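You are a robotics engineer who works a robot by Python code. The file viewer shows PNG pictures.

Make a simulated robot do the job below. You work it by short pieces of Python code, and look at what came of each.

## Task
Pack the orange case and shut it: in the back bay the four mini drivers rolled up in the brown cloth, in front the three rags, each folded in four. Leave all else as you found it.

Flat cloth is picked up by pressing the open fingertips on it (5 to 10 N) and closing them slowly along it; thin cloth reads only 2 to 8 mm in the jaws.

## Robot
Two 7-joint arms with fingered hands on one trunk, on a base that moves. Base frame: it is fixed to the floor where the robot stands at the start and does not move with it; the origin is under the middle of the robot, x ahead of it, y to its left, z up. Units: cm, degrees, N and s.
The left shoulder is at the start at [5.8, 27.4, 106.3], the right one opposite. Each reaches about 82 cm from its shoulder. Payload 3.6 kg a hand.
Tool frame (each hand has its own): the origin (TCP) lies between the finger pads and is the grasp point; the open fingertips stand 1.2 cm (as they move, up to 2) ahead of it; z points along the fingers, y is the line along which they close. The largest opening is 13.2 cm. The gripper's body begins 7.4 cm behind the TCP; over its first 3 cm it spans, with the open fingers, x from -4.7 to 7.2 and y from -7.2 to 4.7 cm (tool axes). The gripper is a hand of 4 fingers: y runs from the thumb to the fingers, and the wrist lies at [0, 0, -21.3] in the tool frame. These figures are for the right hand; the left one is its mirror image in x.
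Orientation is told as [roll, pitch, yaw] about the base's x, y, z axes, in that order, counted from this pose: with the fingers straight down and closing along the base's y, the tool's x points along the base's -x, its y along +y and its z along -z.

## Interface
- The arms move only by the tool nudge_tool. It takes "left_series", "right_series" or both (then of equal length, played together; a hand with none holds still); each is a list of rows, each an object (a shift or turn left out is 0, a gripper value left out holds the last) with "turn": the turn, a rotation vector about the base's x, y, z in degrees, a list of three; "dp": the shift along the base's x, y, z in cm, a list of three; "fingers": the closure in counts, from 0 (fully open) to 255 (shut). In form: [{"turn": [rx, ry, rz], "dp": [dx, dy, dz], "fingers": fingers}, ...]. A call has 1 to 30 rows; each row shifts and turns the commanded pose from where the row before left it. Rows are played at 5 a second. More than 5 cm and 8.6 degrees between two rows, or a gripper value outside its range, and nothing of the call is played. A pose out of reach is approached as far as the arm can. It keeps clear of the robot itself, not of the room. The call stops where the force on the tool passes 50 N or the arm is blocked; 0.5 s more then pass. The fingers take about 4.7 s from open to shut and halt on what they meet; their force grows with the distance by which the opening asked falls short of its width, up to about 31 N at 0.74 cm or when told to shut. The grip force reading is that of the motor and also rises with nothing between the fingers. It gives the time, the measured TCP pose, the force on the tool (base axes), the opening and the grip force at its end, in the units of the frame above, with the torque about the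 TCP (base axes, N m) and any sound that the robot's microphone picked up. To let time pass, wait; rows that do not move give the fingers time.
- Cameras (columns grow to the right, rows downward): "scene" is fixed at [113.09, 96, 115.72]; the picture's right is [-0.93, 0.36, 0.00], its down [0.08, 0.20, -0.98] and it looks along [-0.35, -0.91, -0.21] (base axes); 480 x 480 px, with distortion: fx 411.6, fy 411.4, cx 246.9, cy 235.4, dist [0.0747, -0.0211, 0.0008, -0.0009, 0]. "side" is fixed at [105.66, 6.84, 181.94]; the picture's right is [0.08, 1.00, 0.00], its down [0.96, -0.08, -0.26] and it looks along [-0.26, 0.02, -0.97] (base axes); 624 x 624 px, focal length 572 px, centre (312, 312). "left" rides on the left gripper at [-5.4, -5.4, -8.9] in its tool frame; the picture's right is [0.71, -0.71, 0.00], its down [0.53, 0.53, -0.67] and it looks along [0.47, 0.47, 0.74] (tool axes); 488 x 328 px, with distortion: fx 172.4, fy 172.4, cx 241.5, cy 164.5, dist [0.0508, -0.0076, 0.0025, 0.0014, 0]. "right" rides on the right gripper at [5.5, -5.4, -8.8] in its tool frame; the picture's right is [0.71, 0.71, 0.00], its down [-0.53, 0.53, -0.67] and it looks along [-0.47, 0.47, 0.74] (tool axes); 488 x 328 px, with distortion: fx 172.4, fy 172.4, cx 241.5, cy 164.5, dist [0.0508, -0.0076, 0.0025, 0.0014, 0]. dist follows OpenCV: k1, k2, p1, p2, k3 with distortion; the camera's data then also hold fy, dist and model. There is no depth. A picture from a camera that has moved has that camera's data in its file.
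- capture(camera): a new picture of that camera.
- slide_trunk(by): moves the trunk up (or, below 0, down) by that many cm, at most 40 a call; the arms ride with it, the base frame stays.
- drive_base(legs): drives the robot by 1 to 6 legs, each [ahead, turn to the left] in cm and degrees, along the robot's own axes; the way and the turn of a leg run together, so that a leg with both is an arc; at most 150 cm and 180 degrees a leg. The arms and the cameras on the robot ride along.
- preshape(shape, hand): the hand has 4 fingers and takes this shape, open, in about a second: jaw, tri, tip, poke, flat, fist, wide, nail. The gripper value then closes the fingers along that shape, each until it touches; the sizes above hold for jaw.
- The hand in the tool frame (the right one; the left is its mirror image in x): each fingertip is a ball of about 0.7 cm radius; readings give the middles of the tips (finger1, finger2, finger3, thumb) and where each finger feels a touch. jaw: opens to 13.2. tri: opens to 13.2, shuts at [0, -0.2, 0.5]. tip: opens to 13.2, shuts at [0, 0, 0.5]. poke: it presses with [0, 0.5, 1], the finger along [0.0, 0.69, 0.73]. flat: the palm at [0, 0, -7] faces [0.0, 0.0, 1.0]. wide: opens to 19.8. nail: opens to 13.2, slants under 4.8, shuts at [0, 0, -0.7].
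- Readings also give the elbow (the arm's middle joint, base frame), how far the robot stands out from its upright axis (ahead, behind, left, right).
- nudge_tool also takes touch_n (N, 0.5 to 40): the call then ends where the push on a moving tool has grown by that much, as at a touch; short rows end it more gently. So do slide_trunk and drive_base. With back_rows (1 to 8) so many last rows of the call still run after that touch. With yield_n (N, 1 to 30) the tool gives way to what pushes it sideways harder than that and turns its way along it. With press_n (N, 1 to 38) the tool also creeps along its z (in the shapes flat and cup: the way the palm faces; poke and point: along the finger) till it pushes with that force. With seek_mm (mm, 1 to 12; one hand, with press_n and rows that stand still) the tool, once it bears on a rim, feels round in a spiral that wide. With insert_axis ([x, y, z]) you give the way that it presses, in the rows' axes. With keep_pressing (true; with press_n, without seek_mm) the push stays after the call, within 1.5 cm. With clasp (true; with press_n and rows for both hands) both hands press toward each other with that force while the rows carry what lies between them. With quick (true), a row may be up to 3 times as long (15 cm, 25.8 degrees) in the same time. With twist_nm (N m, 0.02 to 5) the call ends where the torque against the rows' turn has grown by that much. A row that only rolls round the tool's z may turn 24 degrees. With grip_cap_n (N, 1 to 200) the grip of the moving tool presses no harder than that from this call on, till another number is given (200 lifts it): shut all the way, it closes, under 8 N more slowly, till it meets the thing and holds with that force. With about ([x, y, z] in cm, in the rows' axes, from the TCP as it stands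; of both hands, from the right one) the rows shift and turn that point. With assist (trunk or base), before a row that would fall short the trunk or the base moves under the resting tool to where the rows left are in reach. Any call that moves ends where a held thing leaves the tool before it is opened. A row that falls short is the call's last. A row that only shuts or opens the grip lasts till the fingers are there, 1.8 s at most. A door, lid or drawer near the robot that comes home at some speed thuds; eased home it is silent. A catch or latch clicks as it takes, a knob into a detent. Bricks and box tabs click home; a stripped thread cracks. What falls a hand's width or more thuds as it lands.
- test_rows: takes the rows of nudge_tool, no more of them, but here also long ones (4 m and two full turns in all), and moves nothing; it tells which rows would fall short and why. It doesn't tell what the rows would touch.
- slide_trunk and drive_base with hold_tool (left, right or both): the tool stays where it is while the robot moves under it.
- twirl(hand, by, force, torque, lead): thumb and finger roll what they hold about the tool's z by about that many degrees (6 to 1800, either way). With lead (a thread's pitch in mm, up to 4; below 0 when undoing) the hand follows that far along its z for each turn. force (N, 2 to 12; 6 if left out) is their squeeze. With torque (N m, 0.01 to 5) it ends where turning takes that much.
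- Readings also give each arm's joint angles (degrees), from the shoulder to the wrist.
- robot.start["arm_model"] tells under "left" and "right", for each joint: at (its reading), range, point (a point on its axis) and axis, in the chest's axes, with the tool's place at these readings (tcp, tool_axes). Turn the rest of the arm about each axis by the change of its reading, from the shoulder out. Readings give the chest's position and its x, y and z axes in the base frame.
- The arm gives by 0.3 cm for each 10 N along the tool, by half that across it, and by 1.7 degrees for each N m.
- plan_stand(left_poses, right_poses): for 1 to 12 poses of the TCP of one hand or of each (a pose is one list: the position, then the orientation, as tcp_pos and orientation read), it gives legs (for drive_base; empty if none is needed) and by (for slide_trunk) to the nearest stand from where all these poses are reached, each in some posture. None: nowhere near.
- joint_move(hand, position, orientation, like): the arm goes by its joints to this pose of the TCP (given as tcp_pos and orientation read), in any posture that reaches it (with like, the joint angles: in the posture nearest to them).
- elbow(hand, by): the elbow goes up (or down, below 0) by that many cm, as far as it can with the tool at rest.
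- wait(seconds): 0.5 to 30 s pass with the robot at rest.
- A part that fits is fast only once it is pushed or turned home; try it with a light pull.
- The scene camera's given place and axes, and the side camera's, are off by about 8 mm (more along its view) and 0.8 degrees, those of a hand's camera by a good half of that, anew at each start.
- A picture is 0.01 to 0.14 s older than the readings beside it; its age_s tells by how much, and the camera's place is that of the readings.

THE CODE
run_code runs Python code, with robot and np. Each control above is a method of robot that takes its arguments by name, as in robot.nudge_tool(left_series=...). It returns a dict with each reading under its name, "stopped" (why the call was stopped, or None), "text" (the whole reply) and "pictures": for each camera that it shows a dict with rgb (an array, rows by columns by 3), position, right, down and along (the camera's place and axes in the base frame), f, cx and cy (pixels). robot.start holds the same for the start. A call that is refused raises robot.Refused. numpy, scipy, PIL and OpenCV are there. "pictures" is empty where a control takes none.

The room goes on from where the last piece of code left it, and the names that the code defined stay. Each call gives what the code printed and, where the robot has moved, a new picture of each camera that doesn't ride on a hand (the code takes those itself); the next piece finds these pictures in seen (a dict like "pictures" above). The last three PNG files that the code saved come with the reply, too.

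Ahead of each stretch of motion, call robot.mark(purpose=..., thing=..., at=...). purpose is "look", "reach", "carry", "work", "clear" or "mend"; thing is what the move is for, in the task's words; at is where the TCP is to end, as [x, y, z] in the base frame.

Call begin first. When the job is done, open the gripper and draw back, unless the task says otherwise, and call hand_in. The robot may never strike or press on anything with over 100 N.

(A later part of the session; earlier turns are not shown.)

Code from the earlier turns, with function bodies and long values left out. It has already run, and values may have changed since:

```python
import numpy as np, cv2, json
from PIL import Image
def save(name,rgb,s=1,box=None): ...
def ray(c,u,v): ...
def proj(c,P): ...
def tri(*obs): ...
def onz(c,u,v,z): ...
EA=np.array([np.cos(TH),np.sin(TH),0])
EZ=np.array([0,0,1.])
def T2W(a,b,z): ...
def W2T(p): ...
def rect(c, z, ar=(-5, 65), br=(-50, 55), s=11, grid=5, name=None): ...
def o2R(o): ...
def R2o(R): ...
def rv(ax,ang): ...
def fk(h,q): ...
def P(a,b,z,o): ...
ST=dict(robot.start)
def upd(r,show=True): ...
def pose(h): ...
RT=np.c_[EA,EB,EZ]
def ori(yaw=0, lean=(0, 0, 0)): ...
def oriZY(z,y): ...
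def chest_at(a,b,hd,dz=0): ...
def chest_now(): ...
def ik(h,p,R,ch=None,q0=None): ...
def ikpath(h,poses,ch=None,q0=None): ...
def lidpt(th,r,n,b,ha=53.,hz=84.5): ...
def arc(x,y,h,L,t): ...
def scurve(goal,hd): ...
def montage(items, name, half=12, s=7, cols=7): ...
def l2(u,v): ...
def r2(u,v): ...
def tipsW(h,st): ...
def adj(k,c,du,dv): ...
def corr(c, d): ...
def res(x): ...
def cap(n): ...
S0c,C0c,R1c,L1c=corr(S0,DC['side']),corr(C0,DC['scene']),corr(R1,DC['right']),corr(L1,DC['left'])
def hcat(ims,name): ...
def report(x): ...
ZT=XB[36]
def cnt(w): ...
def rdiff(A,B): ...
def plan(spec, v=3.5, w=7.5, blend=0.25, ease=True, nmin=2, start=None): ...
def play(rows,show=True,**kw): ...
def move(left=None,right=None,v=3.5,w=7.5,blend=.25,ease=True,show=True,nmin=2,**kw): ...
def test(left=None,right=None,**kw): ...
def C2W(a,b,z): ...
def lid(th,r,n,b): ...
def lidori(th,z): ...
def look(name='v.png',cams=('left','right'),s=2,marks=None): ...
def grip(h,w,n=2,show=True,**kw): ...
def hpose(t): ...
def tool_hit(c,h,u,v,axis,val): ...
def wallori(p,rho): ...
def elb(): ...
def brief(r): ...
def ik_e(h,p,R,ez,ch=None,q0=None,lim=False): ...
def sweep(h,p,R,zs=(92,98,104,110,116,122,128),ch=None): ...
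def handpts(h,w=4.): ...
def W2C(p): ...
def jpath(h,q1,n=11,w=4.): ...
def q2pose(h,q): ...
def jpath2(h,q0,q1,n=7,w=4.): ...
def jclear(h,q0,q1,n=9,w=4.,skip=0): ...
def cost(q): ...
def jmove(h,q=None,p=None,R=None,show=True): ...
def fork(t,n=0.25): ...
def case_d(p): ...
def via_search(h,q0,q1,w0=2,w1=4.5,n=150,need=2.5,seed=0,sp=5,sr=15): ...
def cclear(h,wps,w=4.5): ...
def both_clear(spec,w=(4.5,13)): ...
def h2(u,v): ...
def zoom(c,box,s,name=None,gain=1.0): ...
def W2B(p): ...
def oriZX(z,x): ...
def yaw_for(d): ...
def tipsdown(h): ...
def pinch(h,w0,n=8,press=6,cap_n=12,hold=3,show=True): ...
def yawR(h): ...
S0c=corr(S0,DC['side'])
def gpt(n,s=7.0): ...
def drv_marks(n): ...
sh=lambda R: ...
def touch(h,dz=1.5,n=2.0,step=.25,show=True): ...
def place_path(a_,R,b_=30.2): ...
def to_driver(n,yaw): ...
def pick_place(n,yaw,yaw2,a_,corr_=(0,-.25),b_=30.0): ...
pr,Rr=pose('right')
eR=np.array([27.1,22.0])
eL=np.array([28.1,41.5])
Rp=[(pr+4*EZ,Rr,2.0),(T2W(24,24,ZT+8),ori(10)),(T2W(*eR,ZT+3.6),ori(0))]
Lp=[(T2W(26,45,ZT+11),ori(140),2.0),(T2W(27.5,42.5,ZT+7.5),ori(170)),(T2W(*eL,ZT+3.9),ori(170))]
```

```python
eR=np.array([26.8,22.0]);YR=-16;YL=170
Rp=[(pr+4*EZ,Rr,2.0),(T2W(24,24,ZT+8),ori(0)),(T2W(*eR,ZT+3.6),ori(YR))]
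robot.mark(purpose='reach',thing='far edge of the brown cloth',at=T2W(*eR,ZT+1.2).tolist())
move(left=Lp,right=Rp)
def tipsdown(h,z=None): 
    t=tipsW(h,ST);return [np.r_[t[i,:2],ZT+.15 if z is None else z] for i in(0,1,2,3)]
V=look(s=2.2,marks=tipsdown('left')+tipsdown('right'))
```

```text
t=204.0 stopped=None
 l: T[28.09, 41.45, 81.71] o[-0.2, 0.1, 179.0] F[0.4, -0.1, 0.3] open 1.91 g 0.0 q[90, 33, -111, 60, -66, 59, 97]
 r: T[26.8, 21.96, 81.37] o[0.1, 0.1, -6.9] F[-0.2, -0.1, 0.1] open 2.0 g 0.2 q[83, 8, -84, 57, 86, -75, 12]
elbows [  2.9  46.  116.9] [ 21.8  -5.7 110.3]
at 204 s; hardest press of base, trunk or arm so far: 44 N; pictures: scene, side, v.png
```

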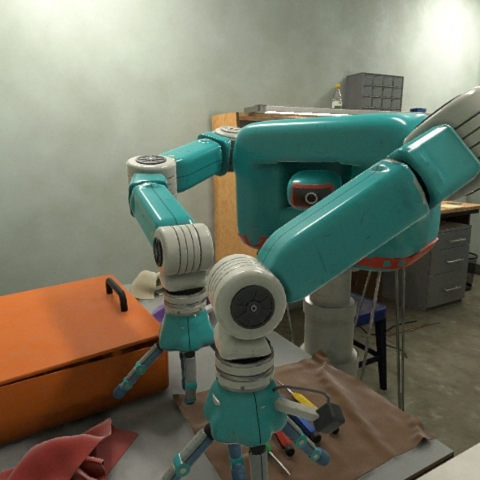

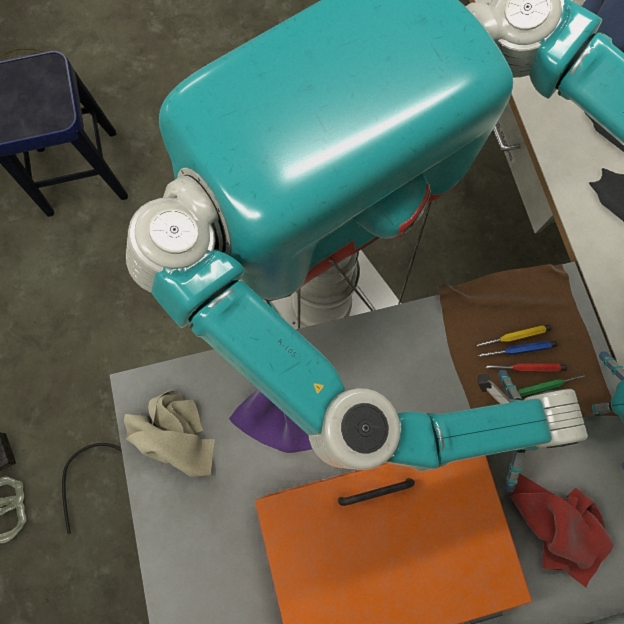

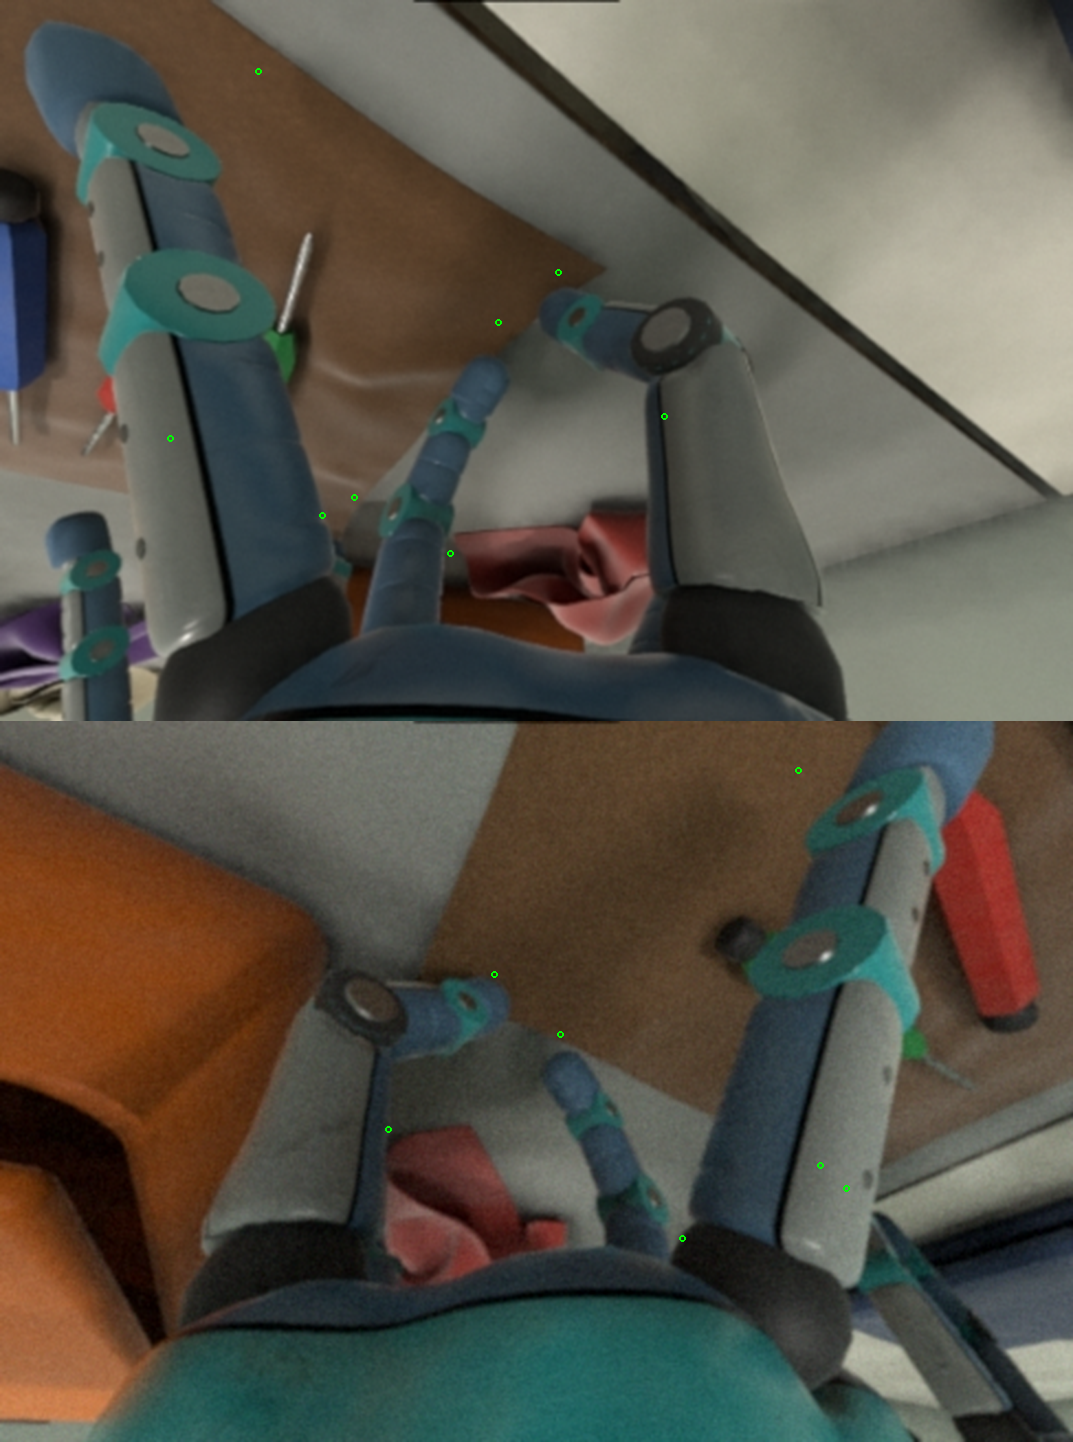

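```python
eR=eR+[-.3,0]
RR=ori(YR,(0,1.5,0));RL=ori(YL,(0,1.5,0))
move(left=[(T2W(*eL,ZT+2.0),RL)],right=[(T2W(*eR,ZT+1.5),RR)],v=1,show=False)
def pinch2(shift,w0=2.0,n=7,press=6,cap_n=12,pre=4,hold=2,show=True):
    ser={}
    for h,d in shift.items():
        d=RT@np.array([d[0],d[1],0.])
        ser[h+'_series']=[{'dp':[0,0,0]}]*pre+[{'dp':(d/n).tolist(),'fingers':cnt(w0*(1-(k+1)/n))} for k in range(n)]+[{'dp':[0,0,0]}]*hold
    return upd(robot.nudge_tool(**ser,press_n=press,grip_cap_n=cap_n),show)
r=pinch2({'left':(0,-.7),'right':(.2,.7)});print(ST['left_fingertips'],ST['right_fingertips'])
pl,Rl=pose('left');pr,Rr=pose('right')
robot.mark(purpose='work',thing='fold the brown cloth over the drivers',at=T2W(8.5,22.7,ZT+2).tolist())
move(left=[(pl+3*EZ-1.2*EA,Rl)],right=[(pr+3*EZ-1.0*EA,Rr)],v=1.2)
V=look(s=2.2)
```

```text
t=208.2 stopped=stopped in row 12 (left hand): the held thing left the tool; the commanded pose is now the measured one
 l: T[28.17, 40.86, 79.64] o[0.3, -1.6, 179.1] F[-0.2, 0.0, 7.6] open 0.0 g 0.1 q[87, 29, -111, 55, -65, 61, 94]
 r: T[26.7, 22.63, 78.65] o[-0.8, 1.1, -6.9] F[0.4, -0.3, 2.7] open 1.29 g 11.7 q[80, 4, -84, 48, 86, -74, 7]
  right_touch: [None, None, [-7.78, -0.02, 0.84], None]
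  stopped in row 12 (left hand): the held thing left the tool; the commanded pose is now the measured one
elbows [  3.6  44.8 114.8] [ 20.1  -4.  108.4]
[[-9.47, 0.03, -0.87], [-0.02, 0.55, 0.53], [9.44, 0.03, -0.88], [0.0, -0.45, 0.54]] [[7.6, 0.02, 0.46], [0.0, 0.5, -0.09], [-7.71, 0.06, 0.33], [-0.04, -0.7, 0.17]]
t=209.8 stopped=None
 l: T[26.88, 40.98, 82.4] o[0.3, -1.7, 179.0] F[0.3, -0.2, 0.5] open 0.0 g 2.8 q[91, 34, -111, 64, -66, 61, 98]
 r: T[25.74, 22.64, 81.58] o[-0.8, 1.3, -7.0] F[-0.3, -0.1, 0.0] open 0.78 g 11.9 q[83, 7, -83, 56, 86, -77, 12]
elbows [  2.6  46.5 117.7] [ 21.2  -4.9 110. ]
at 211 s; hardest press of base, trunk or arm so far: 44 N; pictures: scene, side, v.png
```

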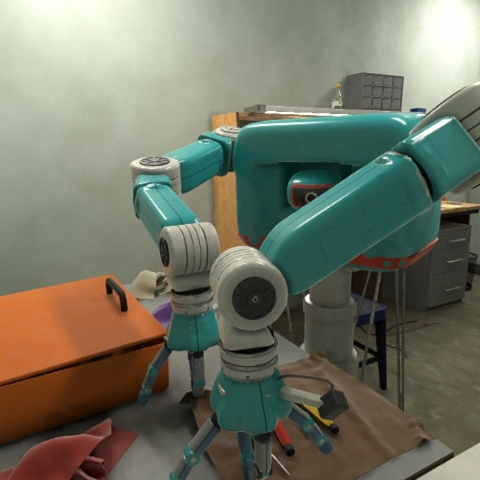

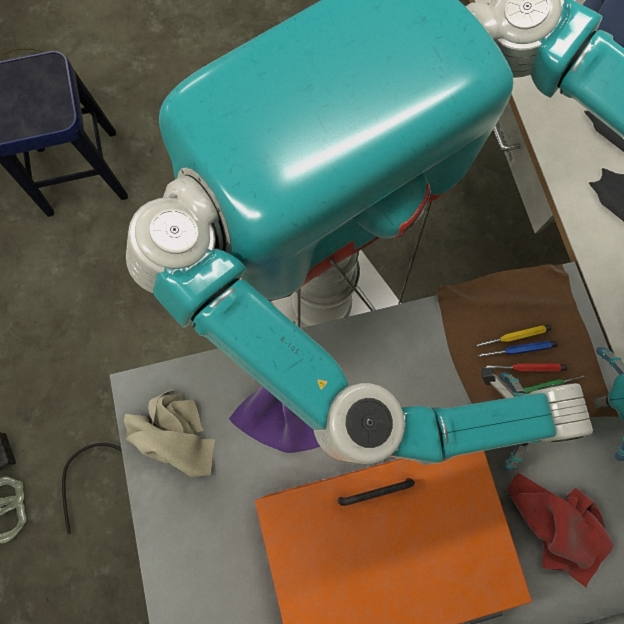

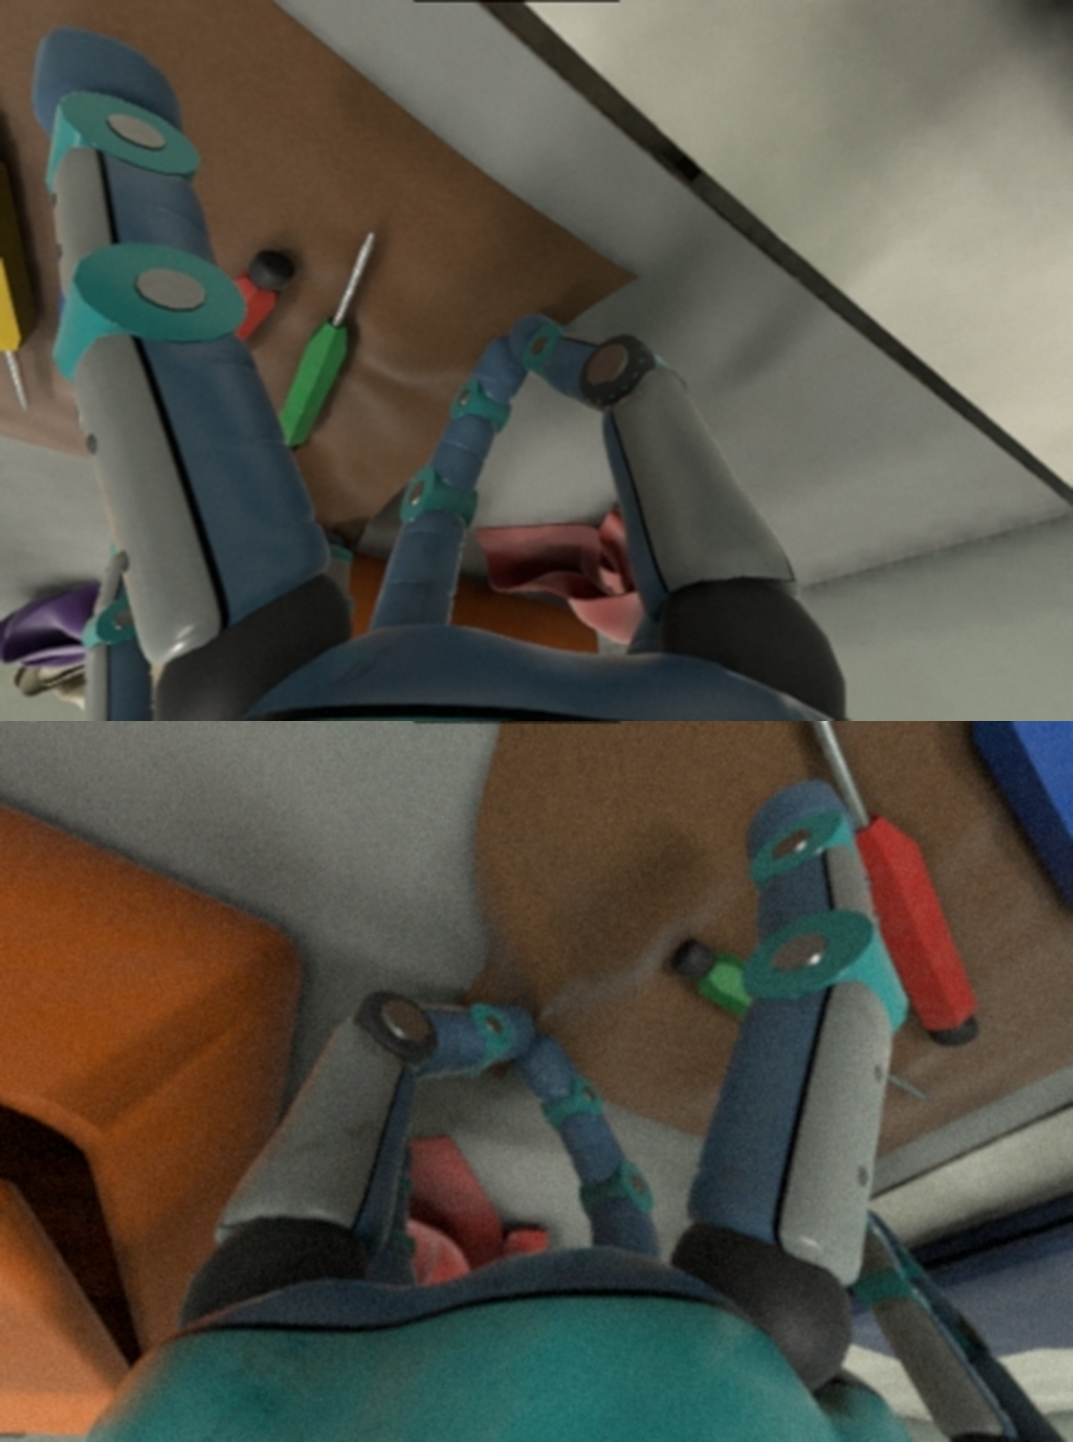

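```python
cs=look('v.png',('left','right'),2)
sd=cap('side');sc=cap('scene')
rect(sd,ZT+.3,(-8,62),(-48,55),9,5,'top.png')
zoom(sc,(0,150,480,480),2.2,'sc.png')
brief(ST)
for h in('left','right'):print(h,[W2T(p).round(1) for p in tipsW(h,ST)])
```

```text
t=209.8 stopped=None
 l: T[26.88, 40.98, 82.4] o[0.3, -1.7, 179.0] F[0.3, -0.2, 0.5] open 0.0 g 2.8 q[91, 34, -111, 64, -66, 61, 98]
 r: T[25.74, 22.64, 81.58] o[-0.8, 1.3, -7.0] F[-0.3, -0.1, 0.0] open 0.78 g 11.9 q[83, 7, -83, 56, 86, -77, 12]
  arm_model: {'left': {'at': [115.44, 75.64, -86.01, 97.05, -63.48, 98.15, -43.98], 'range': [[-66.0, 170.0], [-23.0, 147.0], [-147.0, 147.0], [2.0, 144.0], [-164.0, 164.0], [-115.0, 115.0], [-172.0, 172.0]], 'point': [[1.89, 21.45, 0.14], [3.7, 27.41, 2.89], [8.12, 34.41, 7.26], [20.58, 48.91, 18.21], [28.42, 44.29, 21.46], [41.62, 30.34, 25.3], [42.08, 30.37, 19.82]], 'axis': [[0.0003, -0.9553, -0.2956], [-0.4305, -0.2669, 0.8623], [-0.472, -0.7477, -0.4671], [0.483, 0.2239, -0.8465], [-0.6739, 0.7123, -0.1962], [0.7159, 0.6952, 0.0649], [-0.0853, -0.0052, 0.9963]], 'slides': [False, False, False, False, False, False, False], 'tcp': [43.43, 30.45, 4.09], 'tool_axes': [[-0.9964, -0.001, -0.0853], [-0.0015, 1.0, 0.0051], [0.0853, 0.0052, -0.9963]]}, 'right': {'at': [128.59, 39.21, -89.51, 69.73, 126.52, -98.17, -32.27], 'range': [[-66.0, 170.0], [-23.0, 147.0], [-147.0, 147.0], [2.0, 144.0], [-164.0, 164.0], [-115.0, 115.0], [-172.0, 172.0]], 'point': [[1.89, -21.46, 0.14], [3.45, -27.3, 3.26], [10.23, -29.05, 9.48], [26.88, -30.36, 23.85], [33.37, -24.16, 27.45], [43.57, -7.86, 31.15], [44.03, -7.84, 25.67]], 'axis': [[-0.0003, -0.9554, 0.2955], [0.6245, -0.231, -0.7461], [0.724, -0.1874, 0.6639], [-0.627, 0.2227, 0.7465], [0.5208, 0.8325, 0.189], [0.8388, -0.5402, 0.0684], [0.0834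, 0.0033, -0.9965]], 'slides': [False, False, False, False, False, False, False], 'tcp': [45.34, -7.79, 9.94], 'tool_axes': [[-0.9965, 0.0074, -0.0833], [0.0071, 1.0, 0.0039], [0.0834, 0.0033, -0.9965]]}}
  left_mean force: [0.19, -0.12, 0.22]
  right_mean force: [-0.09, -0.18, 0.07]
  right_touch: [None, None, [-7.78, -0.02, 0.84], None]
  the left forearm leant on something, up to 66 N: 
  stopped in row 7 (left hand): the arm was blocked; the commanded pose is now the measured one
  left hand out of reach, approached as far as the arm can: row 1
  stopped in row 8 (left hand): the force on the tool changed by as much as was asked; the commanded pose now lies on the row's line, as far along as the tool got
  left_still pressing with: 14
  left_touch: [None, [-0.06, 0.7, 0.52], None, [-0.03, -0.78, 0.47]]
  stopped in row 6 (left hand): the force on the tool changed by as much as was asked; the commanded pose now lies on the row's line, as far along as the tool got
  stopped in row 3 (left hand): the force on the tool changed by as much as was asked; the commanded pose now lies on the row's line, as far along as the tool got
  stopped in row 5 (right hand): the force on the tool changed by as much as was asked; the commanded pose now lies on the row's line, as far along as the tool got
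  stopped in row 12 (left hand): the held thing left the tool; the commanded pose is now the measured one
elbows [  2.6  46.5 117.7] [ 21.2  -4.9 110. ]
left [array([18.1, 42.6, 83.2]), array([26.7, 40.4, 81.8]), array([35.8, 39.4, 82.6]), array([26.9, 41.5, 81.8])]
right [array([18.4, 24.8, 81.3]), array([25.9, 23. , 81.4]), array([33. , 20.5, 81. ]), array([25.5, 21.9, 81.2])]
at 211 s; hardest press of base, trunk or arm so far: 44 N; pictures: v.png, top.png, sc.png
```

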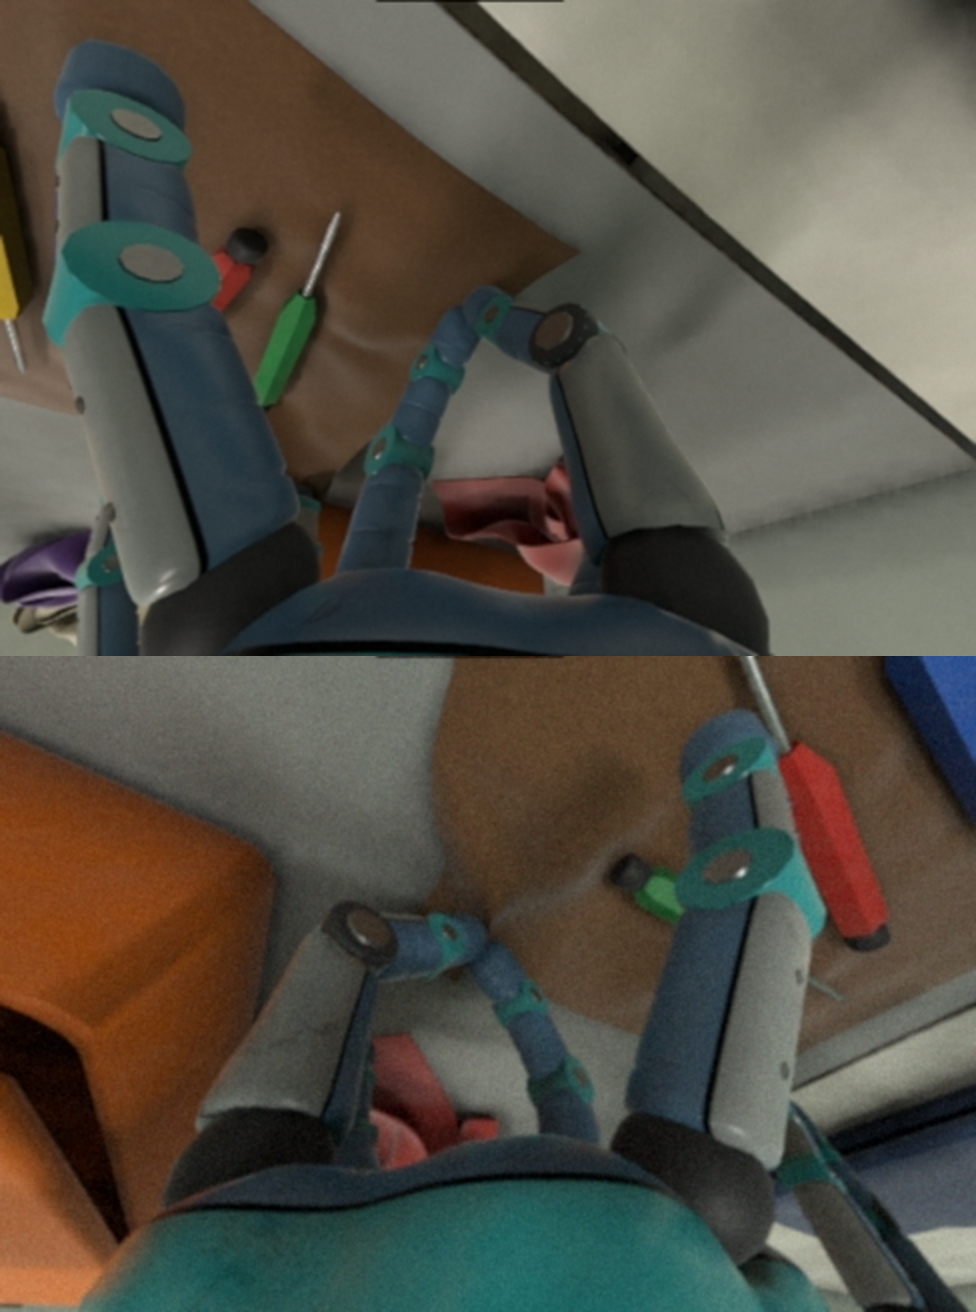

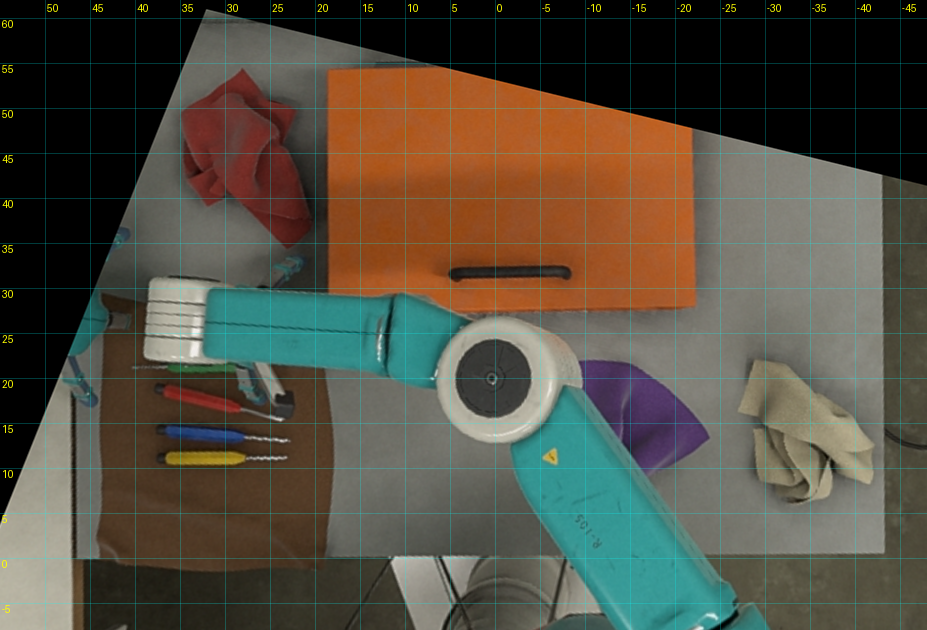

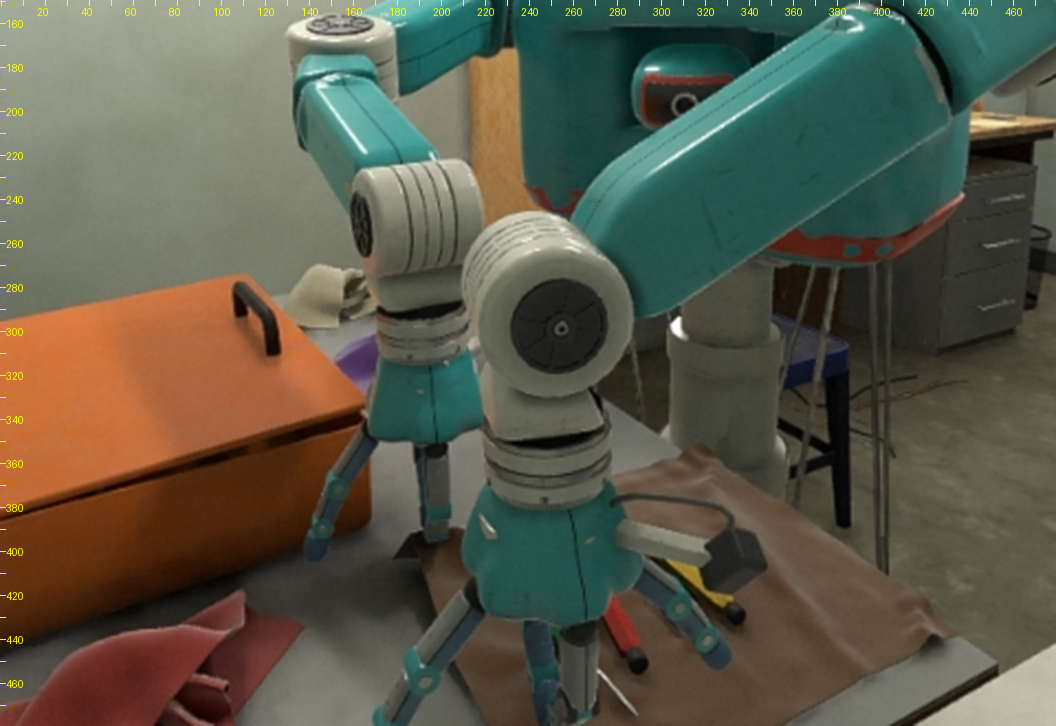

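```python
I=rect(cs['left'],ZT+.15,(10,38),(24,50),30,2,'l_top.png')
c=cs['left']
print([W2T(onz(c,u,v,ZT+.15)).round(1) for u,v in[(289,126),(250,143),(168,106),(124,1)]])
```

```text
[array([29.9, 43.7, 78. ]), array([28.2, 40.5, 78. ]), array([21. , 39.6, 78. ]), array([17.2, 43.9, 78. ])]
at 211 s; hardest press of base, trunk or arm so far: 44 N; pictures: l_top.png
```

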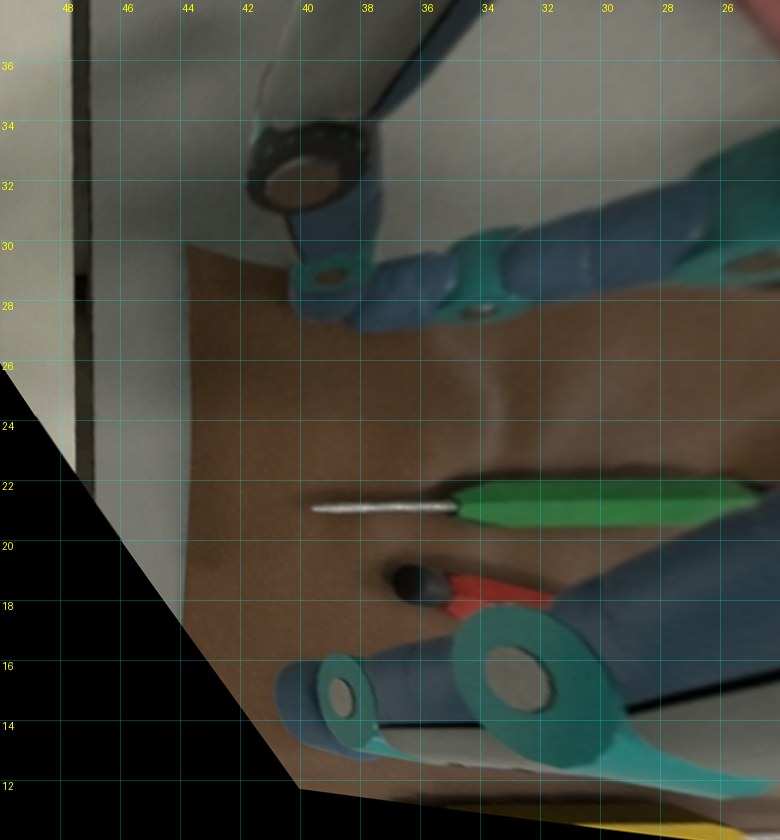

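```python
tgt=T2W(27.3,40.6,ZT+2.6)
robot.mark(purpose='mend',thing='brown cloth',at=T2W(27.3,40.6,ZT+1.7).tolist())
RL=ori(170)
move(left=[(tgt,RL,3.0)],nmin=6,v=1.0)
print([W2T(p).round(1) for p in tipsW('left',ST)])
touch('left',1.5,2.0)
print([W2T(p).round(1) for p in tipsW('left',ST)])
cs=look('v.png',('left',),2)
```

```text
t=212.1 stopped=None
 l: T[27.31, 40.55, 80.41] o[0.0, -0.1, 179.0] F[0.5, 0.0, 0.5] open 3.13 g 0.1 q[89, 33, -112, 63, -67, 58, 99]
 r: T[25.72, 22.66, 81.54] o[-0.8, 1.3, -6.9] F[-0.3, -0.1, 0.1] open 0.78 g 12.3 q[83, 7, -83, 55, 86, -77, 12]
elbows [  2.8  46.1 116.4] [ 21.2  -4.9 110. ]
[array([17.8, 42.3, 81.4]), array([26.9, 38.4, 79.9]), array([36.7, 38.8, 81.4]), array([27.7, 42.7, 79.9])]
t=213.6 stopped=stopped in row 5 (left hand): the force on the tool changed by as much as was asked; the commanded pose now lies on the row's line, as far along as the tool got
 l: T[27.3, 40.54, 79.69] o[0.0, -0.1, 179.0] F[0.5, -0.2, 0.8] open 3.13 g 0.1 q[89, 32, -112, 62, -67, 57, 99]
 r: T[25.71, 22.65, 81.54] o[-0.8, 1.3, -6.9] F[-0.2, 0.1, 0.0] open 0.78 g 12.3 q[83, 7, -83, 55, 86, -77, 12]
  stopped in row 5 (left hand): the force on the tool changed by as much as was asked; the commanded pose now lies on the row's line, as far along as the tool got
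elbows [  2.9  45.9 115.9] [ 21.2  -4.9 109.9]
[array([17.7, 42.3, 80.7]), array([26.9, 38.4, 79.2]), array([36.7, 38.7, 80.6]), array([27.7, 42.5, 79.2])]
at 214 s; hardest press of base, trunk or arm so far: 44 N; pictures: scene, side, v.png
```

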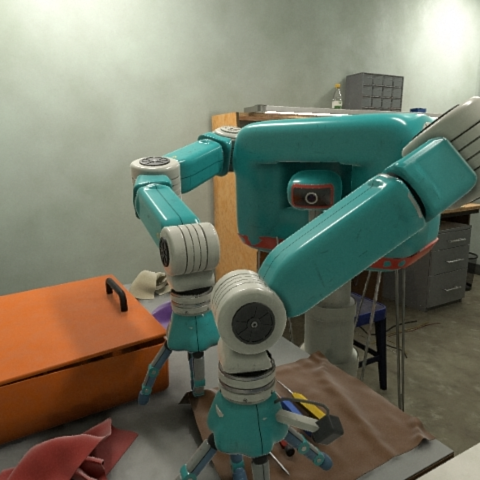

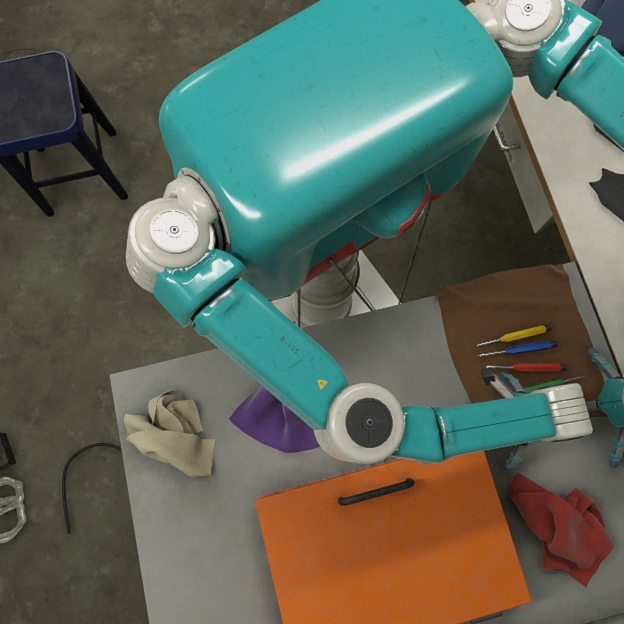

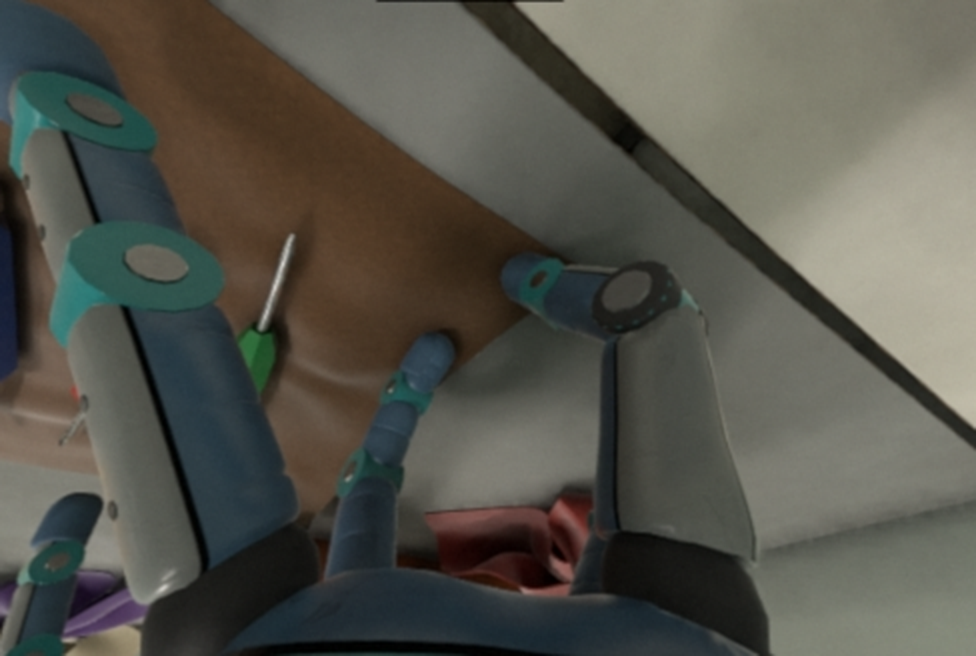

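```python
robot.mark(purpose='reach',thing='brown cloth',at=pose('left')[0].tolist())
r=pinch('left',3.0,n=10,press=7,cap_n=12,hold=3)
print([W2T(p).round(1) for p in tipsW('left',ST)])
cs=look('v.png',('left',),2)
```

```text
t=219.0 stopped=None
 l: T[27.36, 40.57, 79.34] o[-0.1, -0.1, 179.0] F[-0.1, 0.3, 7.8] open 1.15 g 11.8 q[88, 32, -112, 61, -68, 57, 98]
 r: T[25.68, 22.63, 81.57] o[-0.7, 1.3, -6.9] F[-0.2, 0.1, -0.1] open 0.78 g 12.3 q[83, 7, -83, 55, 86, -77, 12]
  left_mean force: [0.14, 0.21, 6.42]
  right_mean force: [-0.2, 0.08, -0.02]
elbows [  3.   45.8 115.6] [ 21.2  -4.9 110. ]
[array([19.8, 41.9, 79. ]), array([27.3, 39.8, 79.2]), array([35. , 39.2, 79. ]), array([27.4, 41.1, 79.1])]
at 219 s; hardest press of base, trunk or arm so far: 44 N; pictures: scene, side, v.png
```

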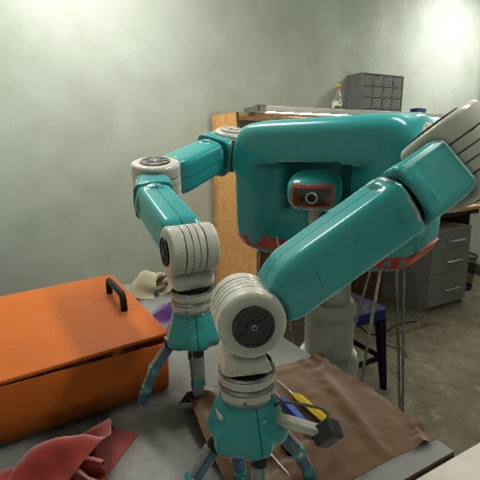

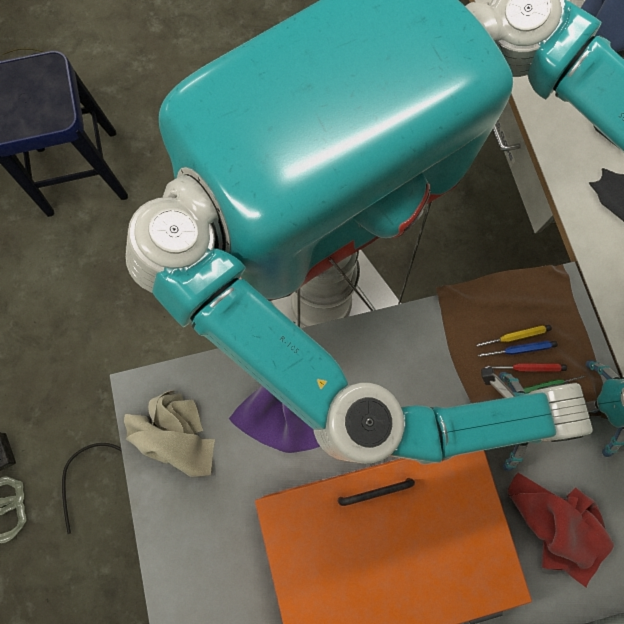

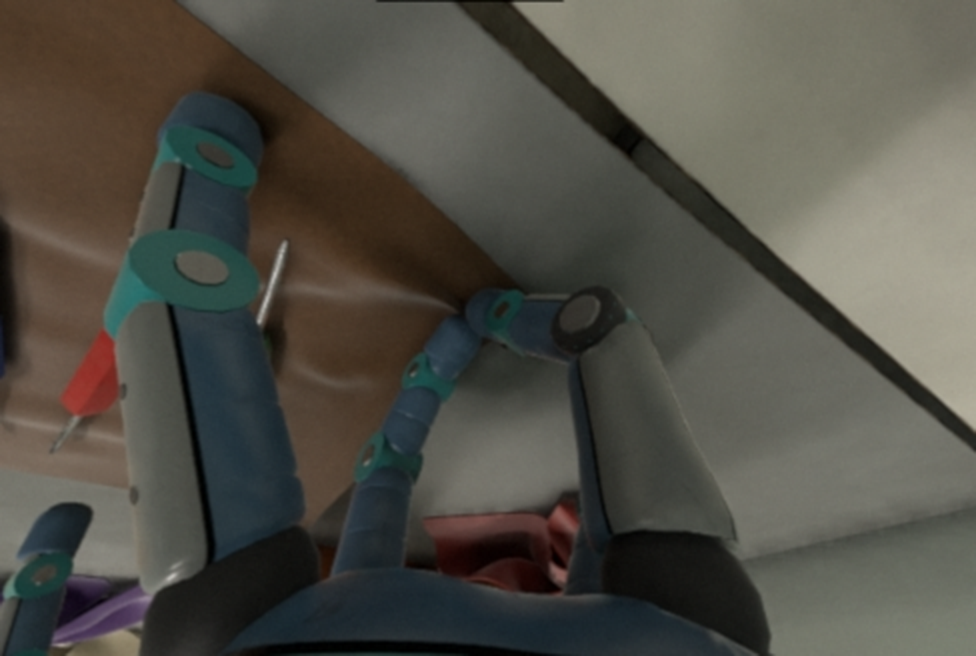

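```python
zl=ZT+1.6;zr=ZT+1.2
RL=ori(170);RR=ori(-16)
L1=[(T2W(26.0,40.7,zl+3.0),RL),(T2W(21.5,40.9,zl+7.0),RL),(T2W(17.0,41.0,zl+10.3),RL)]
R1=[(T2W(24.6,22.6,zr+3.0),RR),(T2W(21.0,22.5,zr+5.6),RR),(T2W(17.0,22.4,zr+8.7),RR)]
L2=[(T2W(11.3,41,zl+7.7),RL),(T2W(9.4,41,zl+4.6),RL),(T2W(9.2,41,zl+1.2),RL)]
R2=[(T2W(12.0,22.4,zr+6.7),RR),(T2W(10.2,22.4,zr+4.2),RR),(T2W(9.6,22.4,zr+1.2),RR)]
test(L1+L2,R1+R2,v=1.5)
try: print(both_clear({'left':L1+L2,'right':R1+R2},(1,1)))
except Exception as e: print(e)
```

```text
21 rows: every row is in reach
left fingertips at the last pose, as now bent (base frame): [[73.8, 56.5, 80.0], [81.5, 55.7, 80.1], [89.2, 56.3, 80.0], [81.5, 57.0, 80.1]]
right fingertips at the last pose, as now bent (base frame): [[77.4, 39.1, 79.8], [85.0, 38.5, 80.0], [92.5, 37.2, 79.8], [84.8, 37.5, 79.9]]
min hands, caseL, caseR, tableL, tableR [ 7.  20.3  3.   0.9  1.2]
None
at 219 s; hardest press of base, trunk or arm so far: 44 N; pictures: scene, side
```

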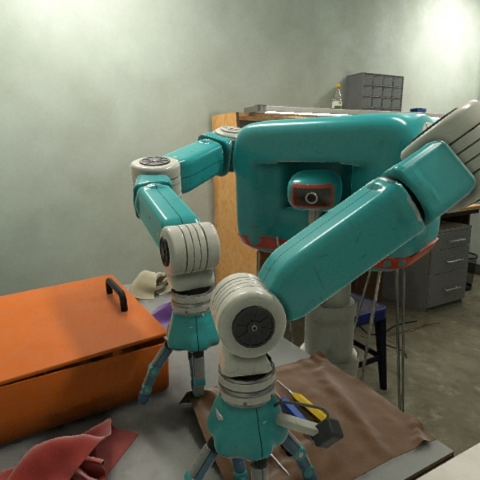

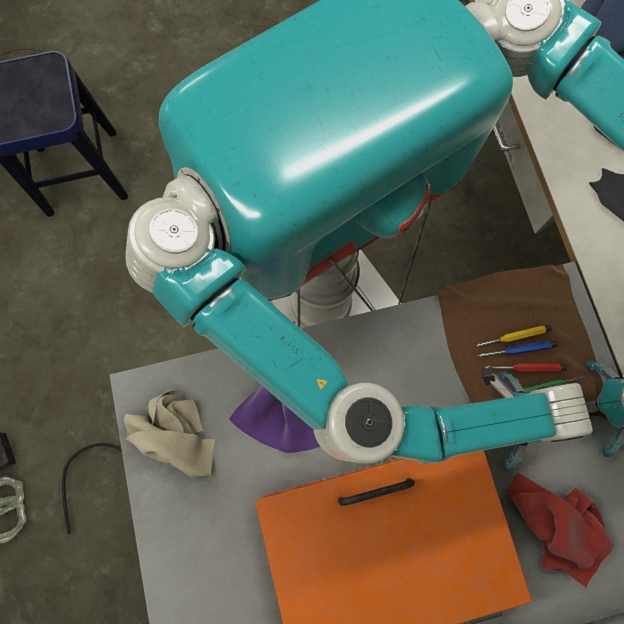

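```python
robot.mark(purpose='work',thing='brown cloth',at=L1[-1][0].tolist())
r=move(L1,R1,v=1.5)
cs=look('v.png',('left','right'),2)
rect(cap('side'),ZT+.8,(-5,35),(12,50),22,2,'top.png')
```

```text
t=222.0 stopped=None
 l: T[16.92, 40.98, 89.47] o[-0.2, 0.0, 179.5] F[0.5, -0.5, 0.3] open 1.13 g 12.5 q[104, 55, -116, 101, -74, 56, 116]
 r: T[16.94, 22.41, 87.74] o[0.0, 0.3, -6.9] F[-0.2, 0.3, -0.1] open 0.78 g 11.5 q[87, 11, -80, 80, 85, -82, 33]
elbows [ -4.6  52.5 126.6] [ 22.4  -5.8 113.2]
at 222 s; hardest press of base, trunk or arm so far: 44 N; pictures: scene, side, v.png, top.png
```

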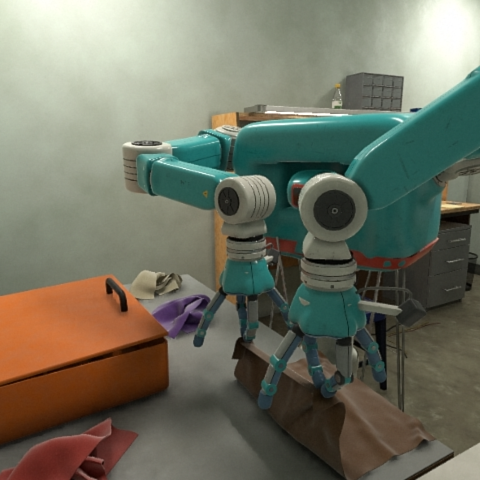

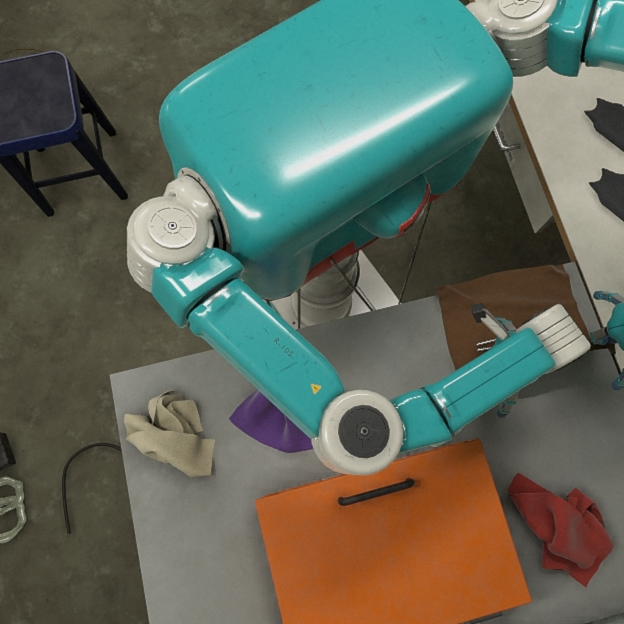

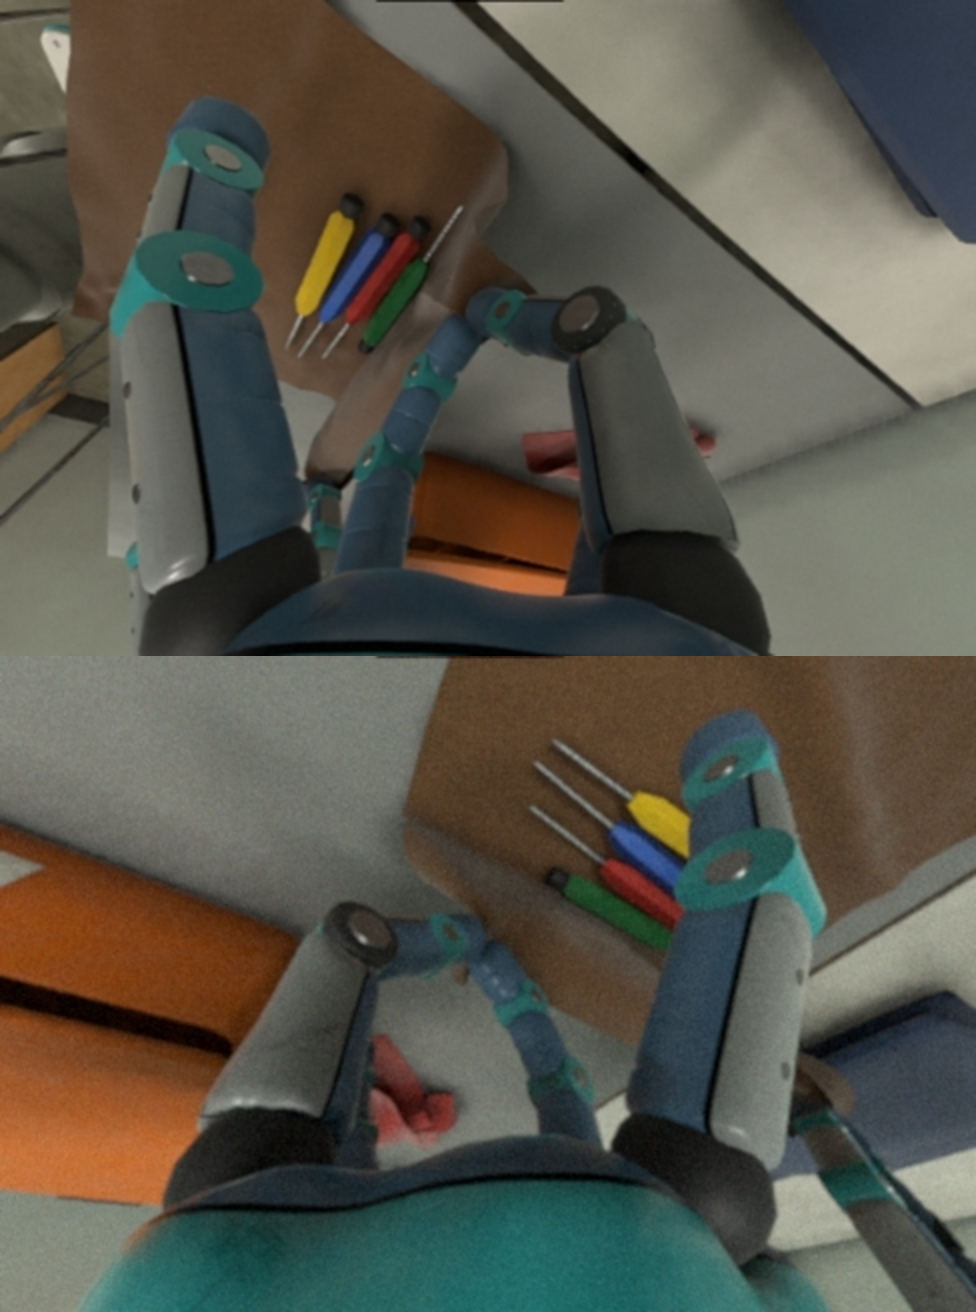

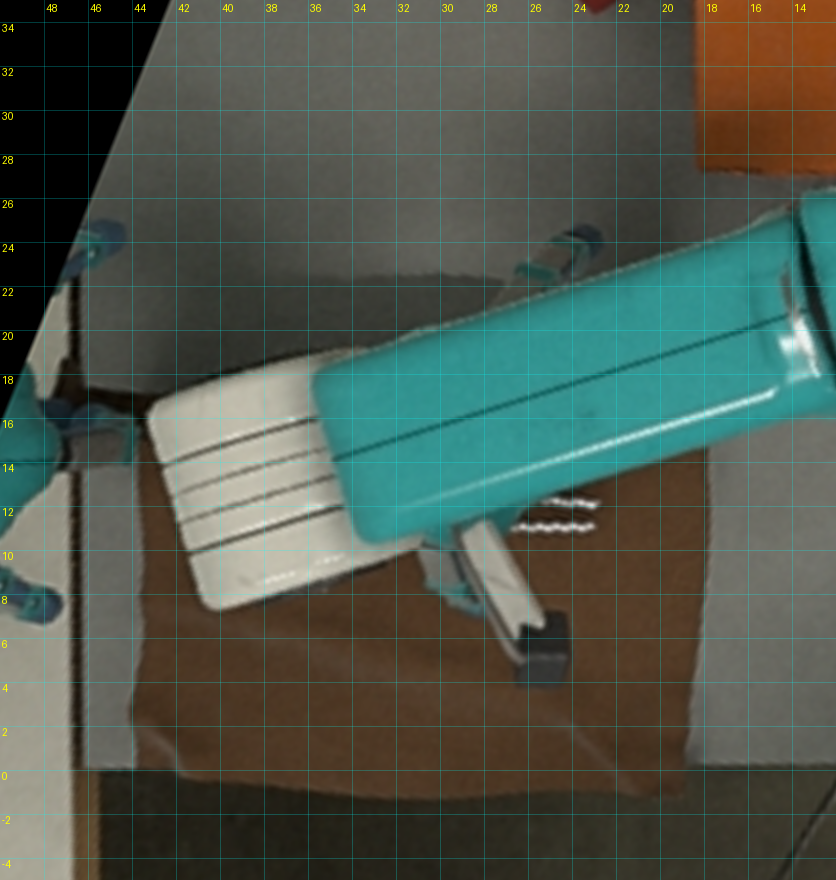

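```python
I1=rect(cs['left'],ZT+.9,(2,24),(16,46),26,2);I2=rect(cs['right'],ZT+.9,(2,24),(16,46),26,2)
M=Image.new('RGB',(I1.width,I1.height*2));M.paste(I1,(0,0));M.paste(I2,(0,I1.height));M.save('r.png')
```

```text
at 222 s; hardest press of base, trunk or arm so far: 44 N; pictures: r.png
```

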